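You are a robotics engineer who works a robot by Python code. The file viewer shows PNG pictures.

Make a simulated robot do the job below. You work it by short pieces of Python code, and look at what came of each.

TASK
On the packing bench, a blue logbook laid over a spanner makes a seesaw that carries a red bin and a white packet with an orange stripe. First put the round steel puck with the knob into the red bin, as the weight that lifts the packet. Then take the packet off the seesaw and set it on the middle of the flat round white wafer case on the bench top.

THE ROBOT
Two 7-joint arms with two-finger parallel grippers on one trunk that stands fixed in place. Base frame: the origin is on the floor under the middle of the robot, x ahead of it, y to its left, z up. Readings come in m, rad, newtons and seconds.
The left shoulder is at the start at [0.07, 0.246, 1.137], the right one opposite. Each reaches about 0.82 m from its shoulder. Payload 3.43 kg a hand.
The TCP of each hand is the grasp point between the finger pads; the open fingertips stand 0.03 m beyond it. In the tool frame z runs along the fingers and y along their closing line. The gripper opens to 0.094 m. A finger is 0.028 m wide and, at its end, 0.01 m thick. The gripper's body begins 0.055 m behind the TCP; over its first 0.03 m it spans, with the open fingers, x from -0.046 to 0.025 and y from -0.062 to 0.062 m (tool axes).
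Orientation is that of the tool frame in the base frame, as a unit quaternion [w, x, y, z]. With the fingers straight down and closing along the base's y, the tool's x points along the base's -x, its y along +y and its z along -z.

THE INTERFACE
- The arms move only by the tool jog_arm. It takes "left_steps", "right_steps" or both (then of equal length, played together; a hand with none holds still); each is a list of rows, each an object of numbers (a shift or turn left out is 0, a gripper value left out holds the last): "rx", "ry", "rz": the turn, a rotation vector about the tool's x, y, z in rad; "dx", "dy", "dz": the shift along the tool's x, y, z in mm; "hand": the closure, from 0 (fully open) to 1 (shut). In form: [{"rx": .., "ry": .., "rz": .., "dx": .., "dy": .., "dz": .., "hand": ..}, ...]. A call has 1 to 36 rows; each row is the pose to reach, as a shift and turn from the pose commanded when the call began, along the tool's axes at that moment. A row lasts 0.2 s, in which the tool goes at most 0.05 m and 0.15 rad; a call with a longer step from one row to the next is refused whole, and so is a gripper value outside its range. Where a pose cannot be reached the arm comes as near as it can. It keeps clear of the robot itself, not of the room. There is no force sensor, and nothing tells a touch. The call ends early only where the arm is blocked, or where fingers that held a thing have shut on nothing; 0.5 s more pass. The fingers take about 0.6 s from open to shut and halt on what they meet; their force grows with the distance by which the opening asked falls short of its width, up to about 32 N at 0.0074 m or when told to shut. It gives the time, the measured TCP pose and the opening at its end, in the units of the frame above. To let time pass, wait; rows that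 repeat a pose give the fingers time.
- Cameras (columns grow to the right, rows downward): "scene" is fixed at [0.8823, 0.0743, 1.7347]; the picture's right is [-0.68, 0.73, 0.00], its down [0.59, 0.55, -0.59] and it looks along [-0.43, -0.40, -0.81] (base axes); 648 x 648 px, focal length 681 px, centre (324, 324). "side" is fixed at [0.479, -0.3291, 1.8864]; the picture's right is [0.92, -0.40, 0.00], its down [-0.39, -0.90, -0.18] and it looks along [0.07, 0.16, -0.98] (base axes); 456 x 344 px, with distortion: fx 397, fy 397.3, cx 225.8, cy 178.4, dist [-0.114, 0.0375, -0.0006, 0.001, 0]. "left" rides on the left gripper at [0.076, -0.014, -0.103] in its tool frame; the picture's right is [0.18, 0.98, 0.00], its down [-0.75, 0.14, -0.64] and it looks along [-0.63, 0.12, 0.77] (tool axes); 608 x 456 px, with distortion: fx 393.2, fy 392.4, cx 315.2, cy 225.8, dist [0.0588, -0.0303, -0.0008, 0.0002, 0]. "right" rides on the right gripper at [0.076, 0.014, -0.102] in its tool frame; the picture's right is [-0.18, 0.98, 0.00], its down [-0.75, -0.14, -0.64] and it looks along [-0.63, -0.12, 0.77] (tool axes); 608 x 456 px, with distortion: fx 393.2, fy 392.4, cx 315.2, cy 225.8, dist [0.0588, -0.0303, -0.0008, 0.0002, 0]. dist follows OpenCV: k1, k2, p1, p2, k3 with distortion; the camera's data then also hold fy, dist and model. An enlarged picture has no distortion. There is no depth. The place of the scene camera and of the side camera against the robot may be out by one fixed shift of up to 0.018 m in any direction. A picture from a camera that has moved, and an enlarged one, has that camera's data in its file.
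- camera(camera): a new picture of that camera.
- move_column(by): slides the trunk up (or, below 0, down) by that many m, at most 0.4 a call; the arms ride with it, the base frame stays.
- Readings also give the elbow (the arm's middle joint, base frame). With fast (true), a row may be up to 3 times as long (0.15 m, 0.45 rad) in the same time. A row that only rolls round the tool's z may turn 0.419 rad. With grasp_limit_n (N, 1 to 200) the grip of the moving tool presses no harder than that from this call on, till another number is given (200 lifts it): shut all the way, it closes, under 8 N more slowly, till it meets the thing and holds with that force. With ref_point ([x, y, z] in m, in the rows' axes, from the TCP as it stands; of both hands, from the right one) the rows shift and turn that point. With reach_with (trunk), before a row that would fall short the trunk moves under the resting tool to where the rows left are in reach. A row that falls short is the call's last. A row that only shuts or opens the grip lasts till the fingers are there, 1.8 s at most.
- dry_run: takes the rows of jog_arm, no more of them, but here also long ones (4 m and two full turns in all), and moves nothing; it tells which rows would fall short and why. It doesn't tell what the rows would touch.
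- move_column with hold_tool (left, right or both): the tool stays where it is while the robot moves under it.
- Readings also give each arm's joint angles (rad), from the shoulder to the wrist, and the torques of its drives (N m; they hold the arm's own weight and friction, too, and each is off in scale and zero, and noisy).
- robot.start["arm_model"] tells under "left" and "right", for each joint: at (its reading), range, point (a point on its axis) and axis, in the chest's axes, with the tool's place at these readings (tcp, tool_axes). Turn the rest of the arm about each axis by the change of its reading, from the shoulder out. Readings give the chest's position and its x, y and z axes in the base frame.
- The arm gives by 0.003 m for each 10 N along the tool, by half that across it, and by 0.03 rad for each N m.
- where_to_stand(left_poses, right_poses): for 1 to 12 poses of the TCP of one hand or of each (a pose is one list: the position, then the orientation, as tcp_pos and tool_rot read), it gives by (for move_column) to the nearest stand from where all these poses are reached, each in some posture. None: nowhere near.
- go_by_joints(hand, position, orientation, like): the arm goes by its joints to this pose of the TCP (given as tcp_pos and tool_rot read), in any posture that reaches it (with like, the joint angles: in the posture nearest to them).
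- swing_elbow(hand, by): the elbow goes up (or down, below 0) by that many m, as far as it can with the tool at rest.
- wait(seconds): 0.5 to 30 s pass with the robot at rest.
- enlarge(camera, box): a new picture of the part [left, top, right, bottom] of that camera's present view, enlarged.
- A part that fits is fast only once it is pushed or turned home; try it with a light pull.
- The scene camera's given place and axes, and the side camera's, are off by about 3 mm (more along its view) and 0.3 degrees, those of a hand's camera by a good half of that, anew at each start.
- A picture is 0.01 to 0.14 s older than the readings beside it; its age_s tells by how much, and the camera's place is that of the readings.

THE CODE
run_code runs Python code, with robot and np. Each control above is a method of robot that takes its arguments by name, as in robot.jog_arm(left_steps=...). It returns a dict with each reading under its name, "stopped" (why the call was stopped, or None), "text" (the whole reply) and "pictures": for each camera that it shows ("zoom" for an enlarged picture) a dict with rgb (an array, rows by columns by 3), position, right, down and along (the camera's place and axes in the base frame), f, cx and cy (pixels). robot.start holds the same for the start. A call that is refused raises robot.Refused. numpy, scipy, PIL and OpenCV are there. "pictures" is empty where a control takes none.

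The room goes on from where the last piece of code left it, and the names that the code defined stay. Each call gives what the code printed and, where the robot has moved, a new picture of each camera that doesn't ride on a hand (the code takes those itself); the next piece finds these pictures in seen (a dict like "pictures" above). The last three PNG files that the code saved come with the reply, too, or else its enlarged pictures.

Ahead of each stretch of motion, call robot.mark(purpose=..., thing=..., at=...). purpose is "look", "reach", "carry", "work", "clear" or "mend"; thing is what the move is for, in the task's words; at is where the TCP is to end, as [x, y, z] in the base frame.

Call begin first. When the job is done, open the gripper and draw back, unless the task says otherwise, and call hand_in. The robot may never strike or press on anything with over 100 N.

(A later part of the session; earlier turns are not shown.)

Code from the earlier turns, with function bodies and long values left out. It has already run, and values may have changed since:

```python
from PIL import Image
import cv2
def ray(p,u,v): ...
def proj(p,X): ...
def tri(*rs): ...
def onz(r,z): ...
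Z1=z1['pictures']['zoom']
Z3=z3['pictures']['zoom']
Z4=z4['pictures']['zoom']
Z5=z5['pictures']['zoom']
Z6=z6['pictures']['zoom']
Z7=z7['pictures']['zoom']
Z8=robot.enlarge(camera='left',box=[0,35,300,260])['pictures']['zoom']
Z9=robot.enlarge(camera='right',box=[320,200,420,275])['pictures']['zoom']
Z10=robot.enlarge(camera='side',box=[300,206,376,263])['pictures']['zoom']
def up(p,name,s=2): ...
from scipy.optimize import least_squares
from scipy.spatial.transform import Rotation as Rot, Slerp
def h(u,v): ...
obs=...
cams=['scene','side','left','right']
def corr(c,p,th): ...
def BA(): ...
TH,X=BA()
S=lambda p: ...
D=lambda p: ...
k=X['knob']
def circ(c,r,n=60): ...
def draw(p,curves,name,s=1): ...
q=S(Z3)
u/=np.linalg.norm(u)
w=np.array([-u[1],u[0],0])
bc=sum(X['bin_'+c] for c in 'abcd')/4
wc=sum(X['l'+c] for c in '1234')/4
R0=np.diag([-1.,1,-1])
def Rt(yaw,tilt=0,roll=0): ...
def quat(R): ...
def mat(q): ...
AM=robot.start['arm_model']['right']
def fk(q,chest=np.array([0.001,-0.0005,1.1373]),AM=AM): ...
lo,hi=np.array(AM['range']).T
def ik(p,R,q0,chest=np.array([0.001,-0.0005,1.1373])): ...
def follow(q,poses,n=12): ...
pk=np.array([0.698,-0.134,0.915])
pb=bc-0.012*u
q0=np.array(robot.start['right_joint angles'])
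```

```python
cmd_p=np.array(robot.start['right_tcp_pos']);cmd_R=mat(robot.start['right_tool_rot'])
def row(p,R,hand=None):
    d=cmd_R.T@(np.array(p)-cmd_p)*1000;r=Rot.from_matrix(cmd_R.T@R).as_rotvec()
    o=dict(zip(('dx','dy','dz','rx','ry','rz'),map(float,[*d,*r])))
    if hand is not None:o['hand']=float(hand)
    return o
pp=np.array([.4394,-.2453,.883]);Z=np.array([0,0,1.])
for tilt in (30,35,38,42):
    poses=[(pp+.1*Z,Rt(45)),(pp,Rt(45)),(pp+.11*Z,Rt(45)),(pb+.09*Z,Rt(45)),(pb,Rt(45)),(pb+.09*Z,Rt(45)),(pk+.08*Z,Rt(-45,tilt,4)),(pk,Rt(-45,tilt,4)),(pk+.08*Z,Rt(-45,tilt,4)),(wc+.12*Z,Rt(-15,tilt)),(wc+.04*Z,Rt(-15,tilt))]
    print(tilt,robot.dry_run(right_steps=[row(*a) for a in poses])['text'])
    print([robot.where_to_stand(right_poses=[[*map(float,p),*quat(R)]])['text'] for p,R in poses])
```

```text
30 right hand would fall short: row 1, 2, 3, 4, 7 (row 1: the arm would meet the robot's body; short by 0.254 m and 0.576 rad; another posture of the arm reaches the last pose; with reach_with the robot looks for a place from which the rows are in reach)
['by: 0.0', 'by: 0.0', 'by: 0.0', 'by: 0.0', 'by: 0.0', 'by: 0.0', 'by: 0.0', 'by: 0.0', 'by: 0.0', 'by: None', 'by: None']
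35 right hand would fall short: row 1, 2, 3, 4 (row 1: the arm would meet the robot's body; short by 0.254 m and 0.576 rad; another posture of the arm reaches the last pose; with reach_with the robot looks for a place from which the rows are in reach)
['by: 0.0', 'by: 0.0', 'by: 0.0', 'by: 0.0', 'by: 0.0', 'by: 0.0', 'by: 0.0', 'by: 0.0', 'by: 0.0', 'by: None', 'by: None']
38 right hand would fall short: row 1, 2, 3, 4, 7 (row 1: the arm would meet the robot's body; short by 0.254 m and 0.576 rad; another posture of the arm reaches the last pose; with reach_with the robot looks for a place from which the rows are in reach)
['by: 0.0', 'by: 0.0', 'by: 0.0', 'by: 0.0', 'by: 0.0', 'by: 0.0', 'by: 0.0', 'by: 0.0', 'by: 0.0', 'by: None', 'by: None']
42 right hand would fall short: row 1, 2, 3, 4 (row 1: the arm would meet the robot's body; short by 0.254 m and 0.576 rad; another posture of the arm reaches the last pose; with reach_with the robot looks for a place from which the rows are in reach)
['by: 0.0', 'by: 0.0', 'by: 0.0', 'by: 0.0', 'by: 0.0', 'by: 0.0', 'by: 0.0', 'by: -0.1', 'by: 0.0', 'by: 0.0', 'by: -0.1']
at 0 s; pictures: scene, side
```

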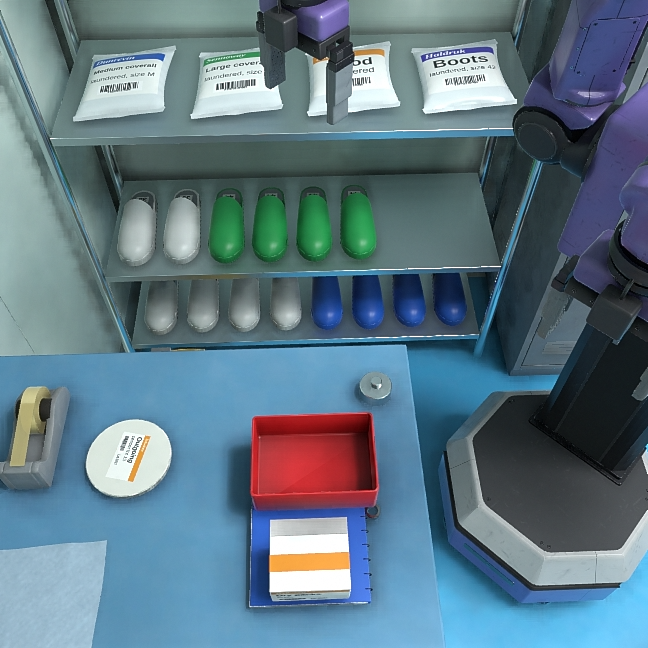

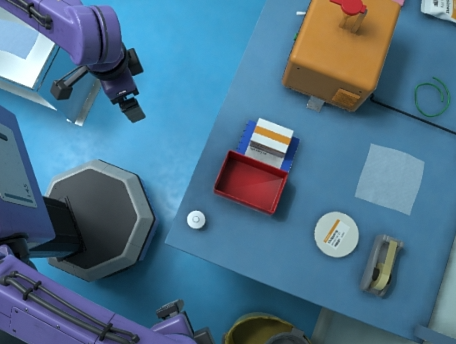

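```python
def dr(poses): return robot.dry_run(right_steps=[row(*a) for a in poses])['text']
for yaw in (0,20,45,-45):
    print(yaw,dr([(pp+.1*Z,Rt(yaw)),(pp,Rt(yaw))]))
for mid in ([.42,-.42,1.08],[.45,-.38,1.12],[.40,-.44,1.05],[.47,-.4,1.1]):
    for y in (10,25):
        print(mid,y,dr([(mid,Rt(y)),(pp+.1*Z,Rt(45)),(pp,Rt(45))]))
```

```text
0 right hand would fall short: row 1, 2 (row 1: the arm would meet the robot's body; short by 0.254 m and 0.0 rad; another posture of the arm reaches the last pose; with reach_with the robot looks for a place from which the rows are in reach)
20 right hand would fall short: row 1, 2 (row 1: the arm would meet the robot's body; short by 0.253 m and 0.244 rad; another posture of the arm reaches the last pose; with reach_with the robot looks for a place from which the rows are in reach)
45 right hand would fall short: row 1, 2 (row 1: the arm would meet the robot's body; short by 0.254 m and 0.576 rad; another posture of the arm reaches the last pose; with reach_with the robot looks for a place from which the rows are in reach)
-45 right hand would fall short: row 1, 2 (row 1: the arm would meet the robot's body; short by 0.283 m and 0.646 rad; another posture of the arm reaches the last pose; with reach_with the robot looks for a place from which the rows are in reach)
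[0.42, -0.42, 1.08] 10 every row is in reach
[0.42, -0.42, 1.08] 25 every row is in reach
[0.45, -0.38, 1.12] 10 every row is in reach
[0.45, -0.38, 1.12] 25 every row is in reach
[0.4, -0.44, 1.05] 10 every row is in reach
[0.4, -0.44, 1.05] 25 every row is in reach
[0.47, -0.4, 1.1] 10 every row is in reach
[0.47, -0.4, 1.1] 25 every row is in reach
at 0 s; pictures: scene, side
```

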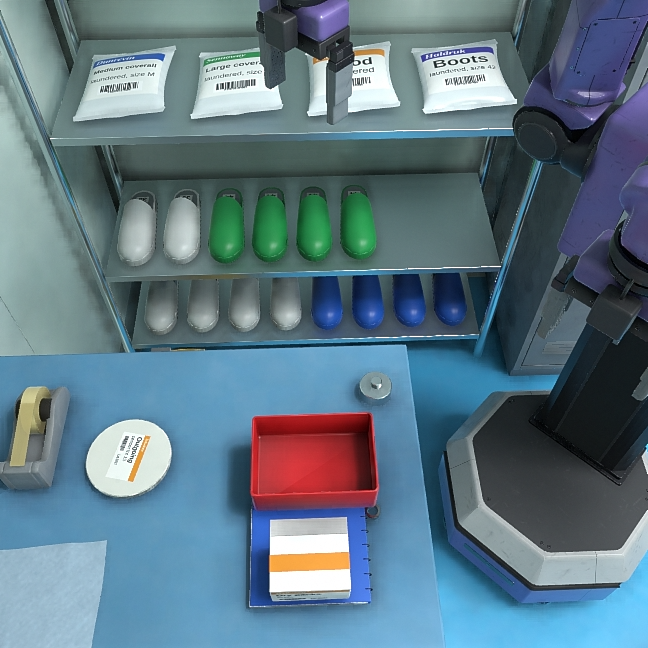

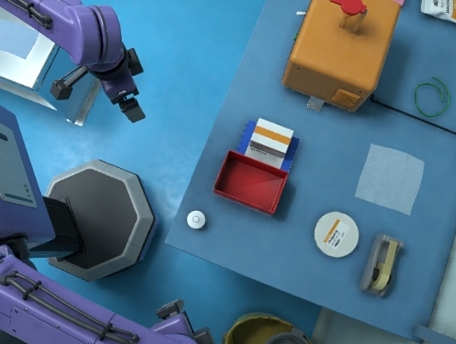

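```python
from scipy.special import comb
def bez(ctrl,n=400):
    c=np.array(ctrl,float);m=len(c)-1;t=np.linspace(0,1,n)[:,None]
    return sum(comb(m,i)*t**i*(1-t)**(m-i)*c[i] for i in range(m+1))
def ease(n,a=.3,b=.35):
    t=np.linspace(0,1,1001);v=np.minimum(1,np.minimum(t/a,(1-t)/b));s=np.cumsum(v);s/=s[-1]
    return np.interp(np.arange(1,n+1)/n,t,s)
def path(ctrl,R1,n,rw=(0,1),p0=None,Ra=None,a=.3,b=.35):
    p0=cmd_p if p0 is None else p0;Ra=cmd_R if Ra is None else Ra
    c=bez([p0,*ctrl]);L=np.r_[0,np.cumsum(np.linalg.norm(np.diff(c,axis=0),axis=1))];L/=L[-1]
    sl=Slerp([0,1],Rot.from_matrix([Ra,R1]))
    return [(np.array([np.interp(s,L,c[:,i]) for i in range(3)]),sl(np.clip((s-rw[0])/(rw[1]-rw[0]),0,1)).as_matrix()) for s in ease(n,a,b)]
def steps(poses):
    ps=[(cmd_p,cmd_R)]+list(poses)
    return max(np.linalg.norm(a[0]-b[0]) for a,b in zip(ps,ps[1:])).round(4),round(max(Rot.from_matrix(a[1].T@b[1]).magnitude() for a,b in zip(ps,ps[1:])),3)
def go(poses,**kw):
    global cmd_p,cmd_R,last
    last=robot.jog_arm(right_steps=[row(*a) for a in poses],**kw)
    cmd_p,cmd_R=np.array(poses[-1][0]),poses[-1][1]
    print(last['text']);print('err',(np.array(last['right_tcp_pos'])-cmd_p).round(4),Rot.from_matrix(mat(last['right_tool_rot'])@cmd_R.T).as_rotvec().round(4))
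    return last
A=path([[.44,-.42,1.08],pp+.17*Z,pp+.085*Z],Rt(45),14)
print(steps(A),dr(A))
for tilt in (32,35,38,42):
  for yw in (-15,-25):
    poses=A+[(pp,Rt(45)),(pp+.11*Z,Rt(45)),(pb+.09*Z,Rt(45)),(pb,Rt(45)),(pb+.09*Z,Rt(45)),(pk+.08*Z,Rt(-45,tilt,4)),(pk,Rt(-45,tilt,4)),(pk+.08*Z,Rt(-45,tilt,4)),(wc+.12*Z,Rt(yw,tilt)),(wc+.04*Z,Rt(yw,tilt))]
    print(tilt,yw,dr(poses))
```

```text
(np.float64(0.0392), 0.083) every row is in reach
32 -15 right hand would fall short: row 20 (row 20: the arm would meet the robot's body; short by 0.051 m and 0.628 rad; another posture of the arm reaches the last pose; with reach_with the robot looks for a place from which the rows are in reach)
32 -25 right hand would fall short: row 20 (row 20: the arm would meet the robot's body; short by 0.051 m and 0.628 rad; another posture of the arm reaches the last pose; with reach_with the robot looks for a place from which the rows are in reach)
35 -15 right hand would fall short: row 20 (row 20: the arm would meet the robot's body; short by 0.034 m and 0.401 rad; another posture of the arm reaches the last pose; with reach_with the robot looks for a place from which the rows are in reach)
35 -25 right hand would fall short: row 20 (row 20: the arm would meet the robot's body; short by 0.034 m and 0.401 rad; another posture of the arm reaches the last pose; with reach_with the robot looks for a place from which the rows are in reach)
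38 -15 every row is in reach
38 -25 every row is in reach
42 -15 right hand would fall short: row 20 (row 20: the arm would meet the robot's body; short by 0.056 m and 0.716 rad; another posture of the arm reaches the last pose; with reach_with the robot looks for a place from which the rows are in reach)
42 -25 right hand would fall short: row 20 (row 20: the arm would meet the robot's body; short by 0.056 m and 0.716 rad; another posture of the arm reaches the last pose; with reach_with the robot looks for a place from which the rows are in reach)
at 0 s; pictures: scene, side
```

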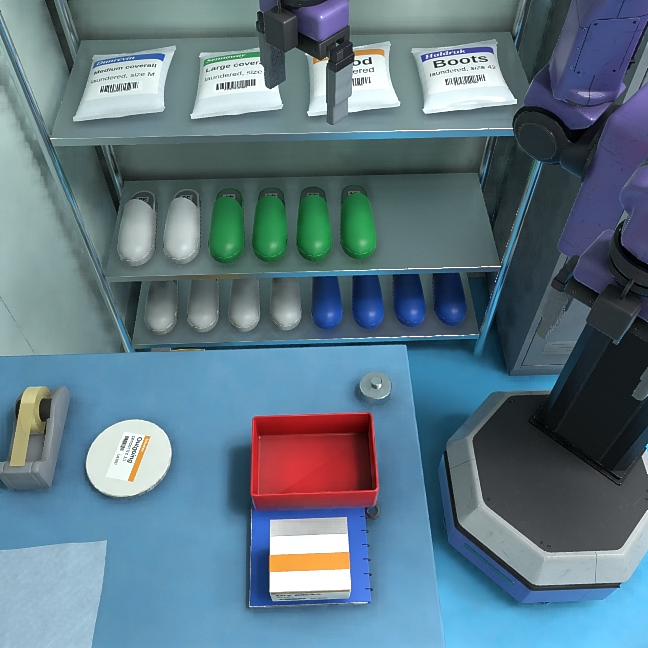

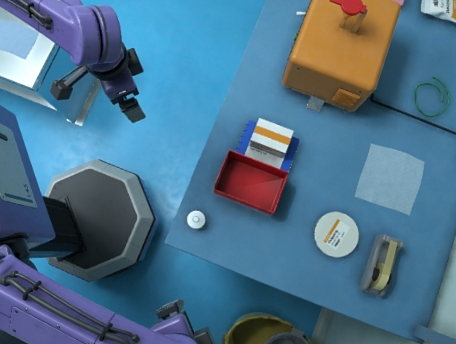

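```python
robot.mark(purpose='reach',thing='round steel puck with the knob',at=pp.tolist())
go([(p,R,0.15*min(1,(i+1)/10)) for i,(p,R) in enumerate(A)])
C1=robot.camera(camera='right')['pictures']['right']
draw(corr('right',C1,TH),[circ(k,.008),circ(k-[0,0,.012],.0243)],'a.png',2)
```

```text
time: 3.3
left_tcp_pos: [0.4232, -0.0027, 1.2026]
left_tool_rot: [0.0, -0.001, 1.0, 0.001]
left_finger_gap: 0.0939
left_joint angles: [2.623, 0.169, 1.045, 1.478, 0.058, -1.85, 1.574]
left_joint torques: [14.28, 3.38, 5.41, -5.72, -0.05, -0.07, -0.1]
left_elbow: [0.231, 0.2702, 1.3823]
right_tcp_pos: [0.4393, -0.246, 0.9705]
right_tool_rot: [-0.002, -0.38, 0.925, 0.0]
right_finger_gap: 0.0811
right_joint angles: [2.766, -0.204, -0.091, 2.077, 0.557, -0.852, -0.822]
right_joint torques: [12.03, 0.84, -0.91, -5.2, 0.01, -0.03, 0.21]
right_elbow: [0.2035, -0.1888, 1.3932]
right joints allow a turn about the tool's z of: [0.524, -3.491]
trunk travel left (down, up): [-0.717, 0.123]
chest position: [0.0011, -0.0005, 1.1371]
chest axes: [[1.0, 0.0, -0.0001], [0.0, 1.0, 0.0001], [0.0001, -0.0001, 1.0]]
err [-0.0001 -0.0007  0.0025] [-0.0015  0.0037 -0.0058]
at 3 s; pictures: scene, side, a.png
```

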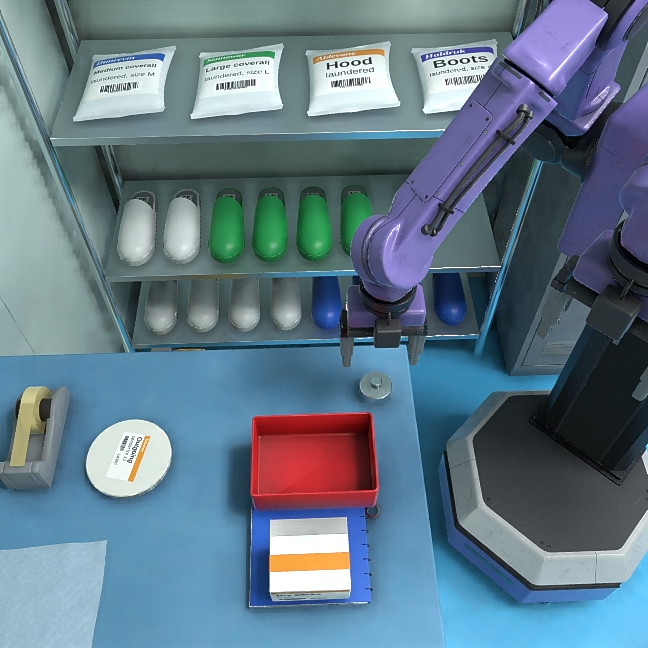

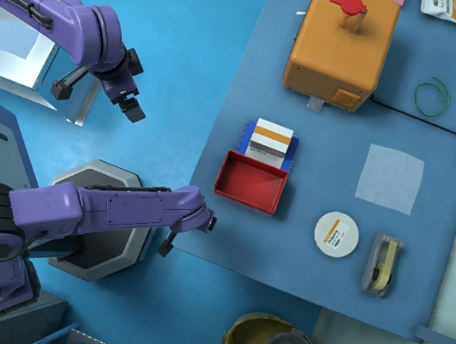

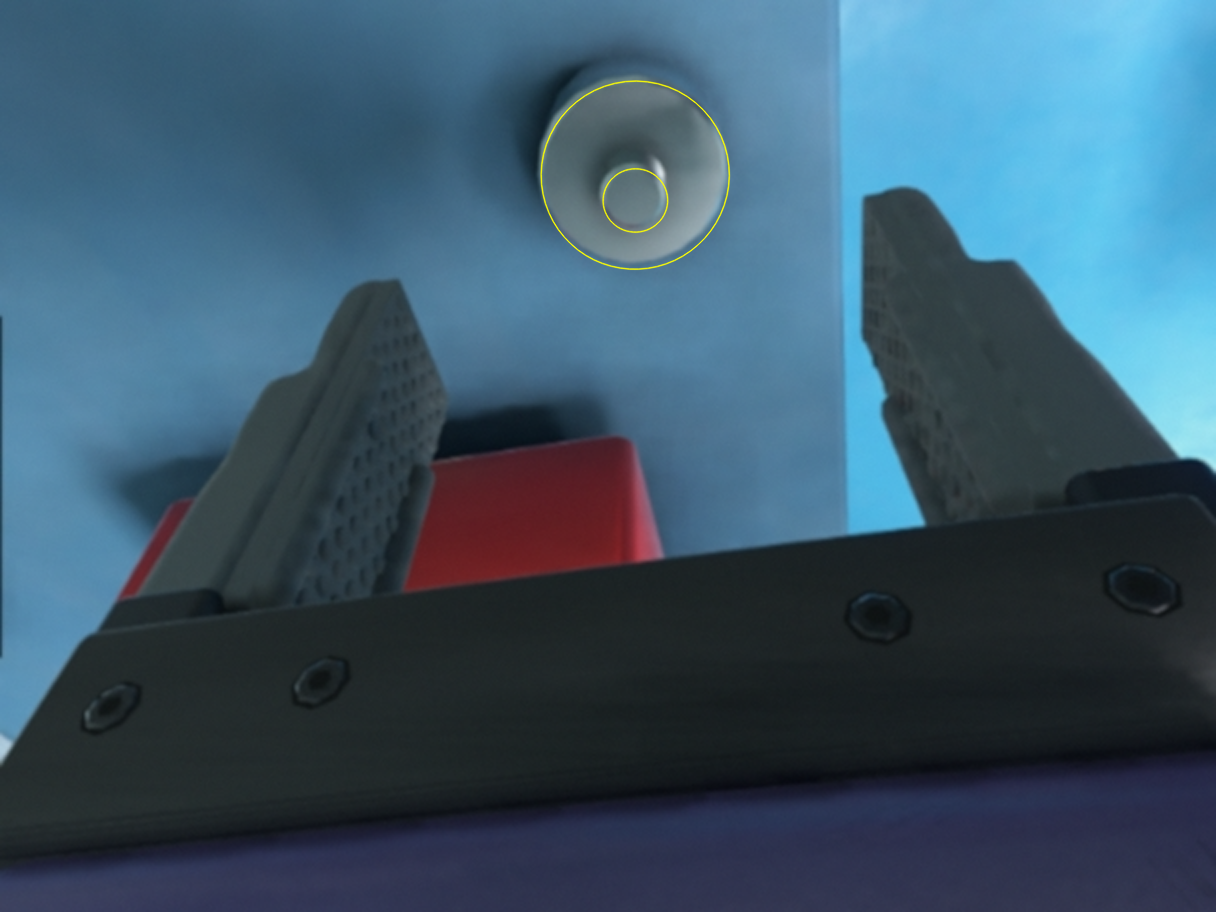

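```python
r=robot.enlarge(camera='right',box=[240,20,400,140]);Z11=r['pictures']['zoom'];print(r['text'],Z11['position'],C1['position'])
draw(corr('right',Z11,TH),[circ(k,.008),circ(k-[0,0,.012],.0243)],'a.png',1)
Z12=robot.enlarge(camera='scene',box=[325,290,445,410])['pictures']['zoom']
tp=np.array(last['right_tcp_pos']);tR=mat(last['right_tool_rot']);g=last['right_finger_gap']/2
def tips(tp,tR,g): return [tp+np.array([[-.014,s*g,.03],[.014,s*g,.03],[.014,s*(g+.01),.03],[-.014,s*(g+.01),.03],[-.014,s*g,.03]])@tR.T for s in (1,-1)]
draw(S(Z12),tips(tp,tR,g),'b.png')
draw(corr('right',C1,TH),tips(tp,tR,g),'c.png')
```

```text
3.82 times; it has an f, cx and cy of its own [ 0.3744 -0.2907  1.0727] [ 0.3744 -0.2907  1.0727]
at 3 s; pictures: a.png, b.png, c.png
```

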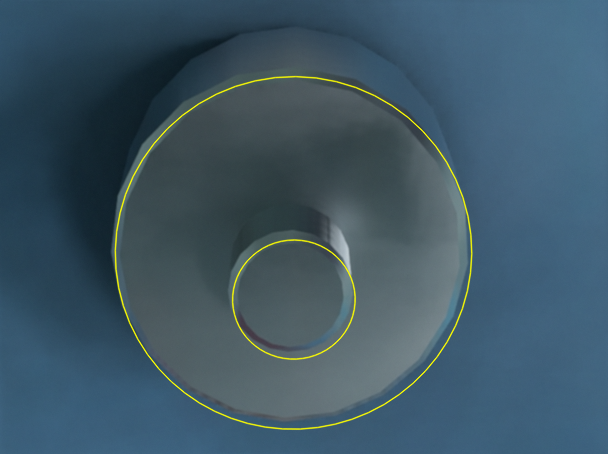

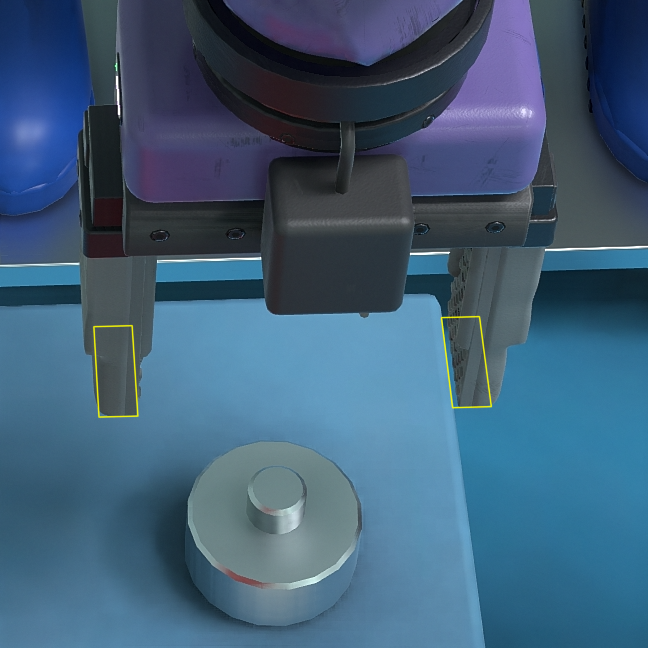

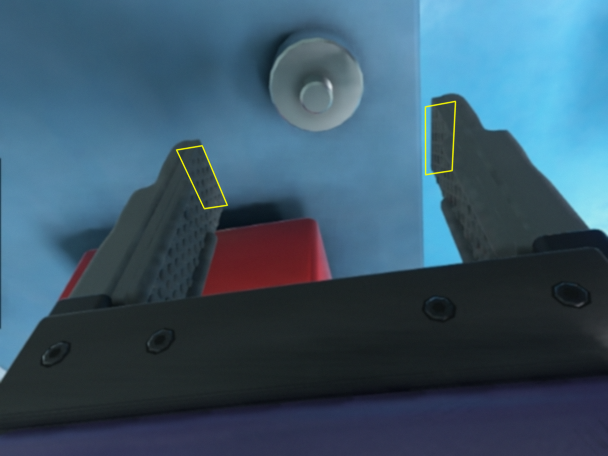

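```python
obs['knob'].append(('right',Z11,(290,293)))
obs['floor_a']=[('scene',Z1,(153,130)),('side',Z4,h(519,634))]
del obs['floor_a']
TH,X=BA()
k=X['knob'];bc=sum(X['bin_'+c] for c in 'abcd')/4;wc=sum(X['l'+c] for c in '1234')/4
for z in (.870,.875,.88,.885):
    a=onz(ray(S(Z1),153,129),z)-bc;b=onz(ray(D(Z4),*h(596,432)),z)-bc;c=onz(ray(corr('right',C1,TH),*h(630,438)),z)-bc
    print(z,[(round(v@u,4),round(v@w,4)) for v in (a,b,c)])
```

```text
12.69960067894965 [-0.0008 -0.0159  0.0046  0.0003 -0.0001  0.004   0.0008  0.0014  0.0013
  0.0007 -0.     -0.0039 -0.0018  0.0014  0.001   0.0002 -0.0007 -0.0011
  0.0005  0.0005  0.0007 -0.0001  0.0009  0.002  -0.0014 -0.0007 -0.0005]
pk_a [ 0.7152 -0.1852  0.9145] [0.0023 0.0012 0.0026]
pk_b [ 0.6484 -0.1183  0.9137] [0.0021 0.0012 0.0025]
pk_c [ 0.6942 -0.0722  0.91  ] [0.0023 0.0014 0.0026]
pk_d [ 0.7611 -0.1394  0.9092] [0.0025 0.0013 0.0025]
pk_c_low [ 0.692  -0.074   0.8604] [0.0023 0.0014 0.0028]
pk_b_low [ 0.6467 -0.1203  0.866 ] [0.0021 0.0013 0.0029]
st_b [ 0.664  -0.1024  0.9125] [0.0021 0.0013 0.0025]
st_c [ 0.6782 -0.088   0.9111] [0.0022 0.0013 0.0025]
book_c [ 0.677  -0.0528  0.8594] [0.0022 0.0015 0.0029]
book_d [ 0.7827 -0.1575  0.8594] [0.0026 0.0013 0.003 ]
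ring [ 0.5863 -0.1257  0.8562] [0.002  0.0015 0.0035]
knob [ 0.4398 -0.246   0.8805] [0.0013 0.001  0.0027]
l1 [ 0.7197 -0.4287  0.8604] [0.0023 0.0014 0.0029]
l2 [ 0.7796 -0.3915  0.8599] [0.0026 0.0013 0.0029]
l3 [ 0.8008 -0.4256  0.86  ] [0.0027 0.0014 0.0029]
l4 [ 0.741  -0.4626  0.8602] [0.0024 0.0015 0.0029]
bin_a [ 0.6218 -0.3106  0.9327] [0.0021 0.0014 0.0035]
bin_b [ 0.5119 -0.1991  0.9339] [0.0017 0.0013 0.0028]
bin_c [ 0.5854 -0.1251  0.9258] [0.0021 0.0015 0.0036]
bin_d [ 0.6965 -0.2354  0.9261] [0.0024 0.0014 0.0035]
0.87 [(np.float64(-0.0574), np.float64(-0.0756)), (np.float64(0.0471), np.float64(-0.0745)), (np.float64(-0.0526), np.float64(0.0789))]
0.875 [(np.float64(-0.0549), np.float64(-0.0751)), (np.float64(0.046), np.float64(-0.0741)), (np.float64(-0.0566), np.float64(0.0797))]
0.88 [(np.float64(-0.0523), np.float64(-0.0747)), (np.float64(0.0449), np.float64(-0.0738)), (np.float64(-0.0605), np.float64(0.0805))]
0.885 [(np.float64(-0.0497), np.float64(-0.0743)), (np.float64(0.0438), np.float64(-0.0734)), (np.float64(-0.0645), np.float64(0.0812))]
at 3 s; pictures: none, as the robot has not moved
```

```python
pp=np.array([k[0],k[1],.883])
robot.mark(purpose='reach',thing='round steel puck with the knob',at=pp.tolist())
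B=path([pp],Rt(45),6,b=.55)
B=[(p,R,.15+.1*min(1,(i+1)/4)) for i,(p,R) in enumerate(B)]+[(pp,Rt(45),1.0)]
print(steps(B))
go(B,grasp_limit_n=25)
C2=robot.camera(camera='right')['pictures']['right'];up(C2,'a.png',1)
Z13=robot.enlarge(camera='scene',box=[315,310,435,430])['pictures']['zoom'];up(Z13,'b.png',1)
```

```text
(np.float64(0.0243), 0.0)
time: 5.8
left_tcp_pos: [0.4231, -0.0026, 1.2026]
left_tool_rot: [0.0, -0.001, 1.0, 0.001]
left_finger_gap: 0.0939
left_joint angles: [2.623, 0.169, 1.045, 1.478, 0.058, -1.85, 1.574]
left_joint torques: [14.52, 3.28, 5.41, -5.64, -0.07, -0.04, -0.1]
left_elbow: [0.231, 0.2702, 1.3823]
right_tcp_pos: [0.4399, -0.2473, 0.8817]
right_tool_rot: [-0.003, -0.384, 0.923, 0.0]
right_finger_gap: 0.0468
right_joint angles: [2.517, -0.171, -0.084, 2.053, 0.541, -0.586, -0.955]
right_joint torques: [14.21, -0.23, -0.65, -4.04, 0.06, 0.0, 0.28]
right_elbow: [0.2606, -0.1997, 1.3509]
right joints allow a turn about the tool's z of: [0.524, -3.491]
trunk travel left (down, up): [-0.717, 0.123]
chest position: [0.001, -0.0004, 1.1371]
chest axes: [[1.0, 0.0, 0.0], [0.0, 1.0, 0.0], [0.0, 0.0, 1.0]]
err [ 0.0001 -0.0013 -0.0013] [-0.0023  0.0055  0.0031]
at 6 s; pictures: scene, side, a.png, b.png
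```

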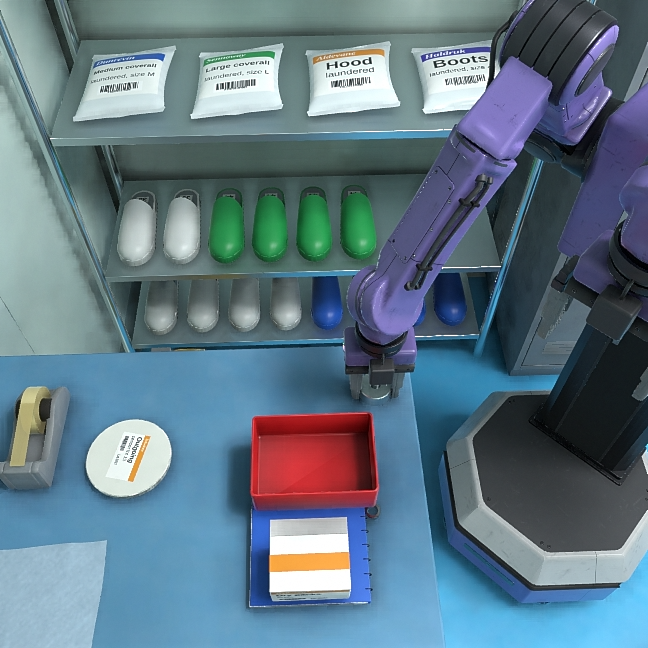

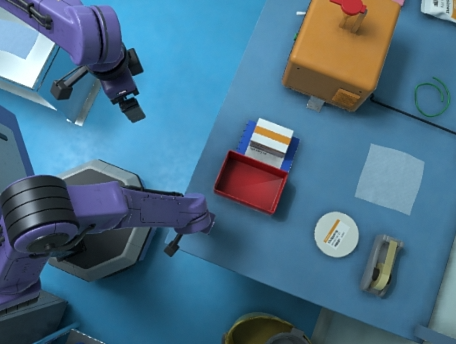

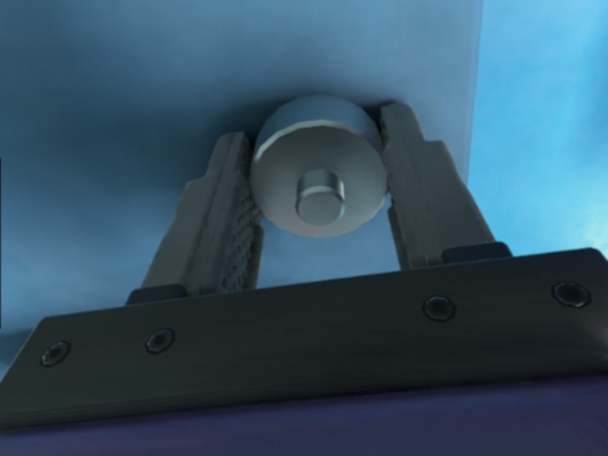

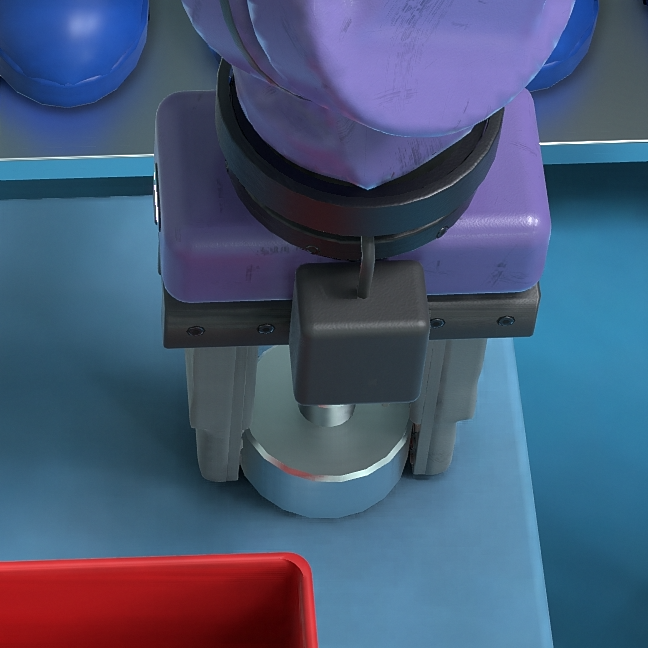

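```python
pb=bc-0.014*u-0.004*w;pb[2]=.8817+.0165
C=path([pp+.13*Z,pp+.17*Z,pb+.17*Z,pb+.06*Z],Rt(45),15)
for p,R in C: print(((p-bc)@u).round(3),((p-bc)@w).round(3),(p[2]-.035).round(3))
print(steps(C),dr(C+[(pb,Rt(45,4))]))
```

```text
-0.136 0.096 0.852
-0.136 0.096 0.862
-0.136 0.096 0.88
-0.135 0.095 0.904
-0.132 0.093 0.935
-0.125 0.087 0.965
-0.108 0.073 0.988
-0.086 0.055 0.999
-0.062 0.035 0.999
-0.039 0.017 0.987
-0.024 0.004 0.968
-0.017 -0.001 0.95
-0.015 -0.004 0.935
-0.014 -0.004 0.926
-0.014 -0.004 0.923
(np.float64(0.0315), 0.0) every row is in reach
at 6 s; pictures: scene, side
```

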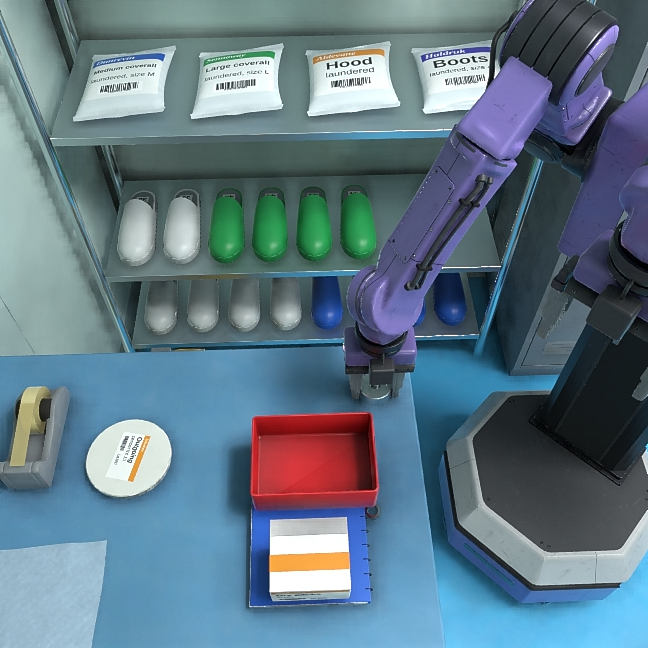

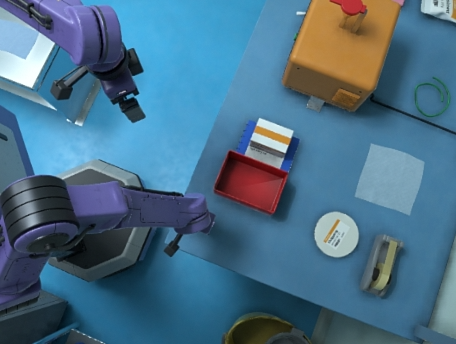

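```python
pb=bc-0.016*u-0.004*w;pb[2]=.8817+.0165
robot.mark(purpose='carry',thing='round steel puck with the knob, into the red bin',at=pb.tolist())
C=path([pp+.12*Z,pp+.16*Z+.03*(u*.77-w*.63),pb+.17*Z,pb+.10*Z+.003*u,pb+.022*Z],Rt(45,2),17,b=.4)
print(steps(C))
go(C)
C3=robot.camera(camera='right')['pictures']['right'];up(C3,'a.png',1)
Z14=robot.enlarge(camera='scene',box=[220,390,420,620])['pictures']['zoom'];up(Z14,'b.png',1)
```

```text
(np.float64(0.0305), 0.003)
time: 9.7
left_tcp_pos: [0.4245, -0.0034, 1.2022]
left_tool_rot: [0.0, -0.001, 1.0, 0.001]
left_finger_gap: 0.0939
left_joint angles: [2.623, 0.169, 1.045, 1.478, 0.059, -1.85, 1.574]
left_joint torques: [14.28, 3.1, 5.44, -5.59, -0.04, -0.05, -0.1]
left_elbow: [0.2267, 0.2723, 1.3806]
right_tcp_pos: [0.5953, -0.233, 0.9201]
right_tool_rot: [0.014, -0.384, 0.923, 0.008]
right_finger_gap: 0.0468
right_joint angles: [2.25, -0.161, -0.15, 1.368, 0.59, -1.04, -0.672]
right_joint torques: [19.76, 0.38, -1.26, -7.65, 0.11, -0.14, 0.28]
right_elbow: [0.3131, -0.2042, 1.296]
right joints allow a turn about the tool's z of: [1.745, -3.316]
trunk travel left (down, up): [-0.717, 0.123]
chest position: [0.0015, -0.0007, 1.137]
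chest axes: [[1.0, 0.0, -0.0006], [0.0, 1.0, 0.0003], [0.0006, -0.0003, 1.0]]
err [-0.0001 -0.0013 -0.0001] [0.0008 0.0049 0.0032]
at 10 s; pictures: scene, side, a.png, b.png
```

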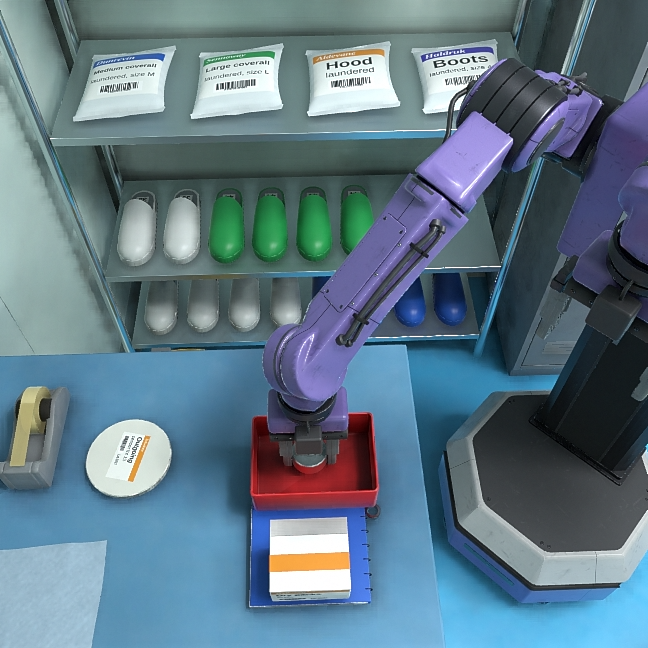

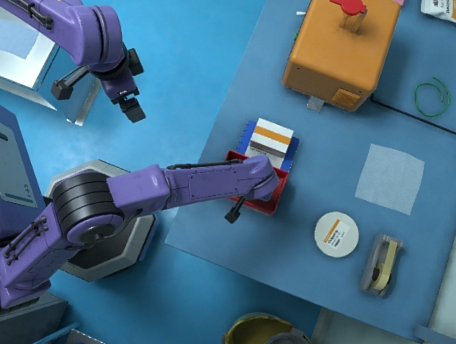

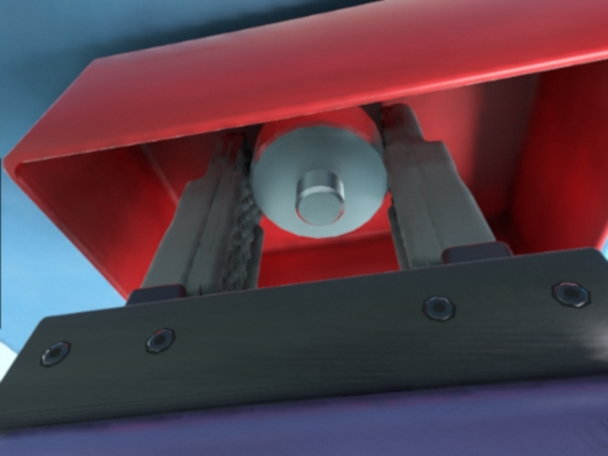

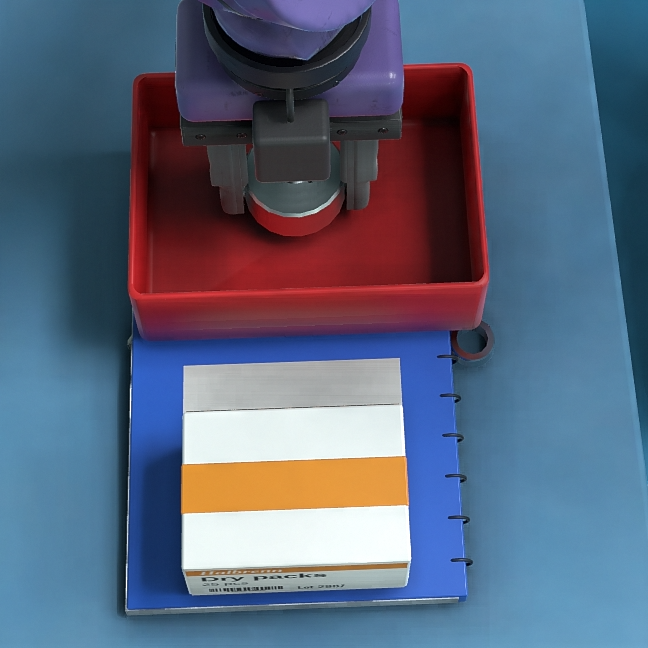

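```python
go(path([pb+.001*Z],Rt(45,4),7,a=.2,b=.5))
C4=robot.camera(camera='right')['pictures']['right'];up(C4,'a.png',1)
Z15=robot.enlarge(camera='scene',box=[220,390,420,620])['pictures']['zoom'];up(Z15,'b.png',1)
Z16=robot.enlarge(camera='side',box=[205,110,315,220])['pictures']['zoom'];up(Z16,'c.png',2)
```

```text
time: 11.4
left_tcp_pos: [0.4242, -0.0033, 1.2023]
left_tool_rot: [0.0, -0.001, 1.0, 0.001]
left_finger_gap: 0.0939
left_joint angles: [2.623, 0.169, 1.045, 1.478, 0.059, -1.85, 1.574]
left_joint torques: [14.45, 3.31, 5.48, -5.67, -0.06, -0.05, -0.11]
left_elbow: [0.2267, 0.2723, 1.3806]
right_tcp_pos: [0.5962, -0.2331, 0.8992]
right_tool_rot: [0.031, -0.383, 0.923, 0.014]
right_finger_gap: 0.0468
right_joint angles: [2.22, -0.138, -0.136, 1.388, 0.583, -0.953, -0.728]
right_joint torques: [19.02, -0.92, -0.23, -6.17, 0.23, -0.01, 0.28]
right_elbow: [0.3178, -0.2123, 1.2851]
right joints allow a turn about the tool's z of: [1.92, -3.142]
trunk travel left (down, up): [-0.717, 0.123]
chest position: [0.0012, -0.0006, 1.137]
chest axes: [[1.0, -0.0001, -0.0003], [0.0001, 1.0, 0.0002], [0.0003, -0.0002, 1.0]]
err [ 0.0008 -0.0014  0.    ] [0.0002 0.0028 0.0013]
at 11 s; pictures: scene, side, a.png, b.png, c.png
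```

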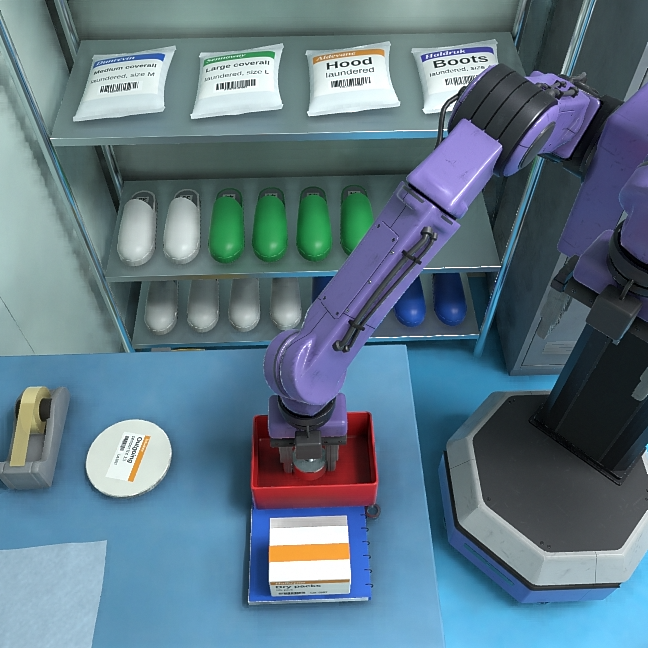

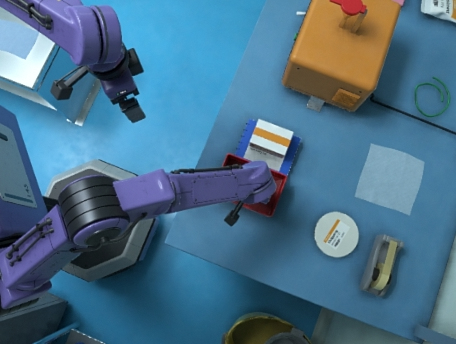

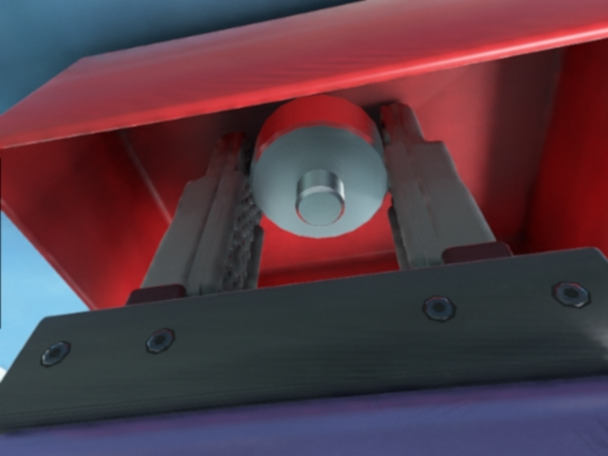

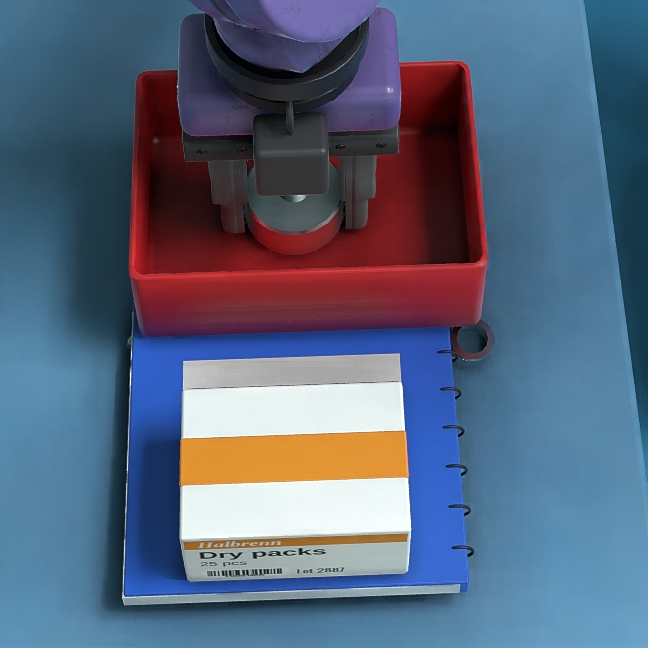

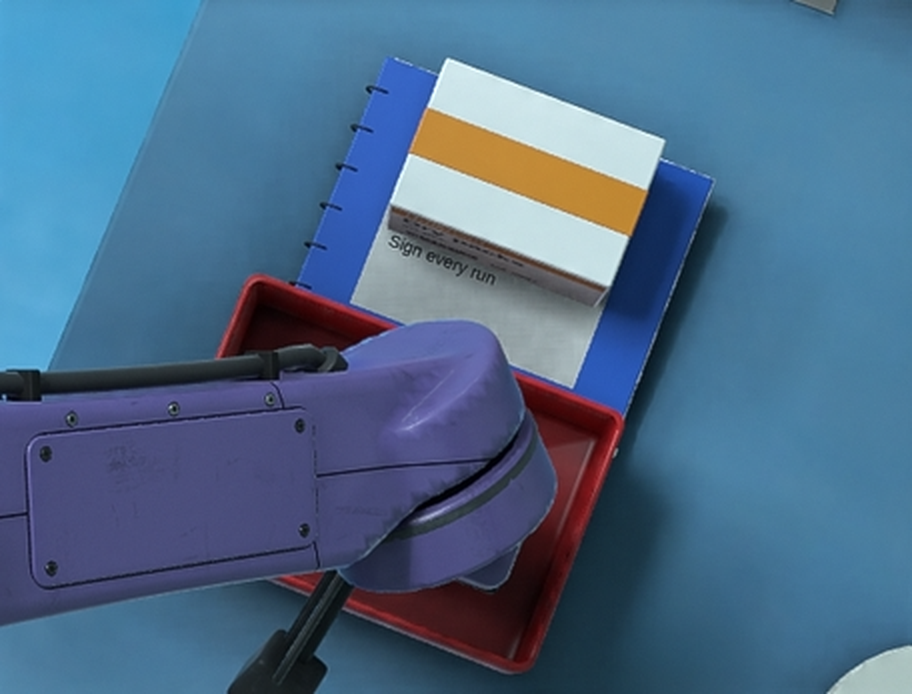

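```python
pts={'pk_a':((182,389),(611,285)),'pk_b':((402,382),(391,203)),'pk_c':((411,532),(446,59)),'pk_d':((180,540),(665,141)),'book_c':((468,584),(388,57)),'book_d':((122,597),(715,180)),'bin_c':((483,262),(252,278)),'bin_d':((133,275),(623,417))}
Y={}
for n,(a,b) in pts.items():
    Y[n],e=tri(ray(S(Z15),*a),ray(D(Z16),*h(*b)));print(n,Y[n],e,((Y[n]-bc)@u).round(4),((Y[n]-bc)@w).round(4),(Y[n]-X[n]).round(4))
top=sum(Y['pk_'+c] for c in 'abcd')/4
v=Y['pk_c']+Y['pk_d']-Y['pk_a']-Y['pk_b'];print(top,np.degrees(np.arcsin(v[2]/np.linalg.norm(v))),np.degrees(np.arctan2(v[1],v[0])))
print(Rt(-45,38,4).round(3))
```

```text
pk_a [ 0.7102 -0.1904  0.9216] [0.0002, 0.0002] 0.0943 -0.056 [-0.005  -0.0052  0.0071]
pk_b [ 0.643  -0.1234  0.9201] [0.0002, 0.0002] 0.0943 0.0389 [-0.0054 -0.0051  0.0064]
pk_c [ 0.6882 -0.0778  0.9228] [0.0001, 0.0001] 0.1585 0.0391 [-0.006  -0.0056  0.0128]
pk_d [ 0.7554 -0.1451  0.9234] [0.0003, 0.0003] 0.1583 -0.056 [-0.0057 -0.0057  0.0142]
book_c [ 0.6763 -0.0534  0.8737] [0.0001, 0.0001] 0.1673 0.0647 [-0.0007 -0.0006  0.0143]
book_d [ 0.7815 -0.1587  0.8738] [0.0001, 0.0001] 0.1671 -0.0841 [-0.0012 -0.0012  0.0144]
bin_c [ 0.5787 -0.1315  0.9263] [0.0005, 0.0005] 0.0431 0.0786 [-0.0067 -0.0064  0.0005]
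bin_d [ 0.6903 -0.2417  0.9275] [0.0001, 0.0001] 0.044 -0.0782 [-0.0062 -0.0063  0.0014]
[ 0.6992   -0.134175  0.921975] 2.01035342706369 45.15801333219483
[[-0.527  0.705  0.474]
 [ 0.588  0.705 -0.396]
 [-0.614  0.07  -0.786]]
at 11 s; pictures: none, as the robot has not moved
```

```python
out=pb+.085*Z
robot.mark(purpose='clear',thing='round steel puck in the red bin',at=out.tolist())
E=[(cmd_p,cmd_R,.28)]+[(p,R,.28) for p,R in path([out],Rt(45,4),5)]
print(steps(E))
go(E)
C5=robot.camera(camera='right')['pictures']['right'];up(C5,'a.png',1)
Z17=robot.enlarge(camera='scene',box=[220,390,420,620])['pictures']['zoom'];up(Z17,'b.png',1)
Z18=robot.enlarge(camera='side',box=[205,110,315,220])['pictures']['zoom'];up(Z18,'c.png',2)
```

```text
(np.float64(0.0249), 0.0)
time: 13.4
left_tcp_pos: [0.4241, -0.0032, 1.2023]
left_tool_rot: [0.0, -0.001, 1.0, 0.001]
left_finger_gap: 0.0939
left_joint angles: [2.623, 0.169, 1.045, 1.478, 0.059, -1.85, 1.574]
left_joint torques: [14.67, 3.59, 5.39, -5.59, -0.06, -0.04, -0.11]
left_elbow: [0.2267, 0.2723, 1.3806]
right_tcp_pos: [0.597, -0.2323, 0.9852]
right_tool_rot: [0.031, -0.383, 0.923, 0.014]
right_finger_gap: 0.068
right_joint angles: [2.384, -0.127, -0.124, 1.384, 0.586, -1.145, -0.625]
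right_joint torques: [18.11, 0.15, -0.63, -7.29, 0.17, -0.14, 0.28]
right_elbow: [0.289, -0.2123, 1.3252]
right joints allow a turn about the tool's z of: [1.571, -3.316]
trunk travel left (down, up): [-0.717, 0.123]
chest position: [0.0011, -0.0005, 1.137]
chest axes: [[1.0, 0.0, -0.0002], [0.0, 1.0, 0.0], [0.0002, 0.0, 1.0]]
err [ 0.0016 -0.0006  0.002 ] [0.0002 0.0028 0.0013]
at 13 s; pictures: scene, side, a.png, b.png, c.png
```

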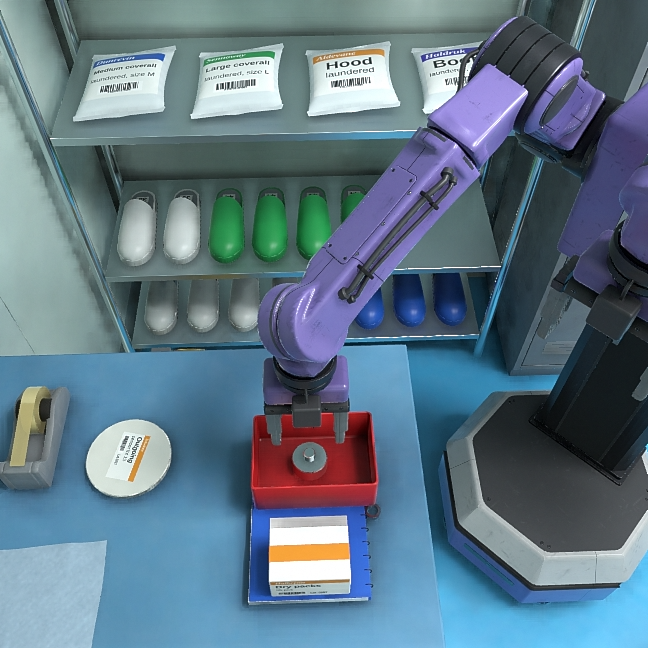

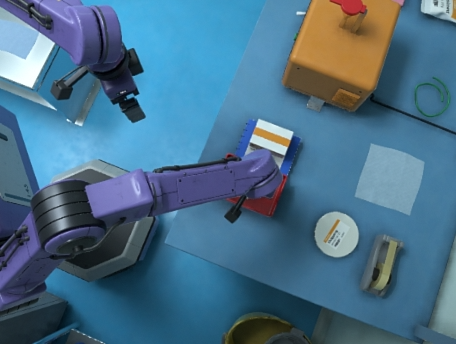

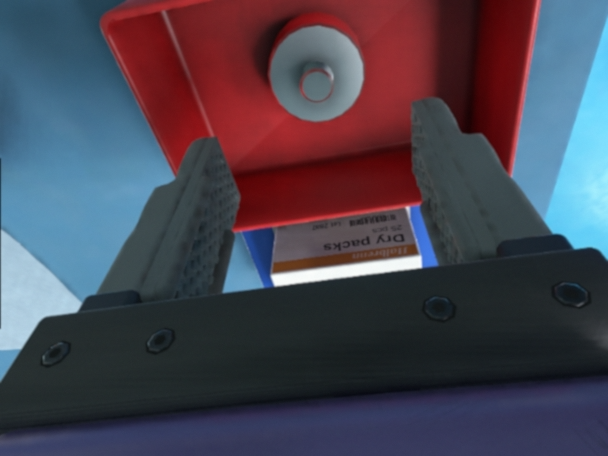

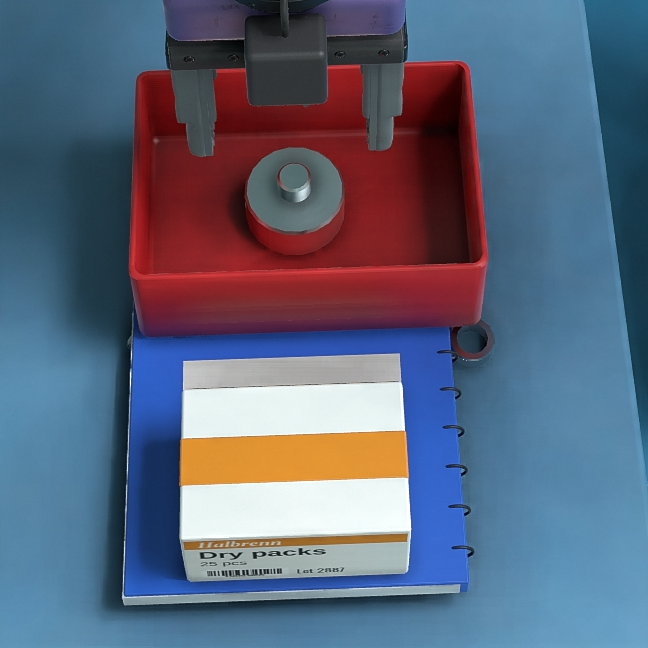

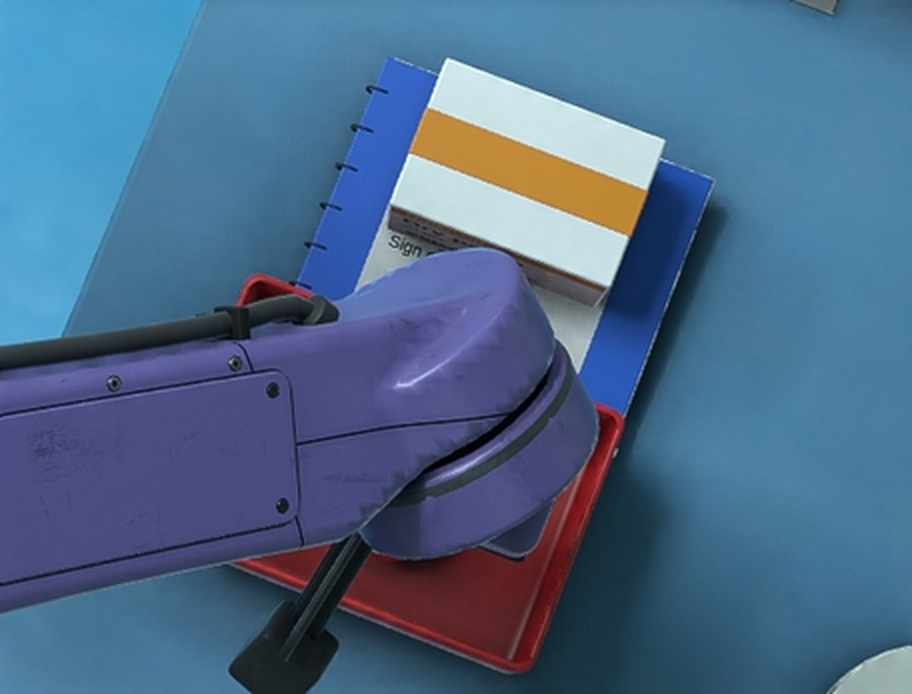

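```python
al=2.8
nrm=np.cos(np.radians(al))*Z-np.sin(np.radians(al))*u
pk=top-.009*nrm+.007*w
print(pk)
print(proj(corr('right',C5,TH),np.array([Y['pk_a'],Y['pk_b']])))
for tilt in (30,33,36,39):
  for hz in (.045,):
    Rg=Rt(-44.9,tilt,al)
    F=path([out+.012*Z+.06*u,pk+.085*Z,pk+hz*Z],Rg,17,a=.2,b=.25)
    for yw in (-15,-22):
        Rw=Rt(yw,tilt);back=-np.array([np.cos(np.radians(yw)),np.sin(np.radians(yw)),0]);pw=wc+.04*Z+.007*back
        rest=[(pk,Rg),(pk+.08*Z,Rg),(pw+.08*Z,Rw),(pw,Rw),(pw+.08*Z+.06*back,Rw)]
        print(tilt,yw,steps(F),dr(F+rest))
```

```text
[ 0.69455665 -0.12891833  0.91298574]
[[268.50253193 278.51396515]
 [417.19490029 257.56893844]]
30 -15 (np.float64(0.0121), 0.124) every row is in reach
30 -22 (np.float64(0.0121), 0.124) every row is in reach
33 -15 (np.float64(0.0121), 0.125) every row is in reach
33 -22 (np.float64(0.0121), 0.125) every row is in reach
36 -15 (np.float64(0.0121), 0.126) every row is in reach
36 -22 (np.float64(0.0121), 0.126) every row is in reach
39 -15 (np.float64(0.0121), 0.127) every row is in reach
39 -22 (np.float64(0.0121), 0.127) every row is in reach
at 13 s; pictures: scene, side
```

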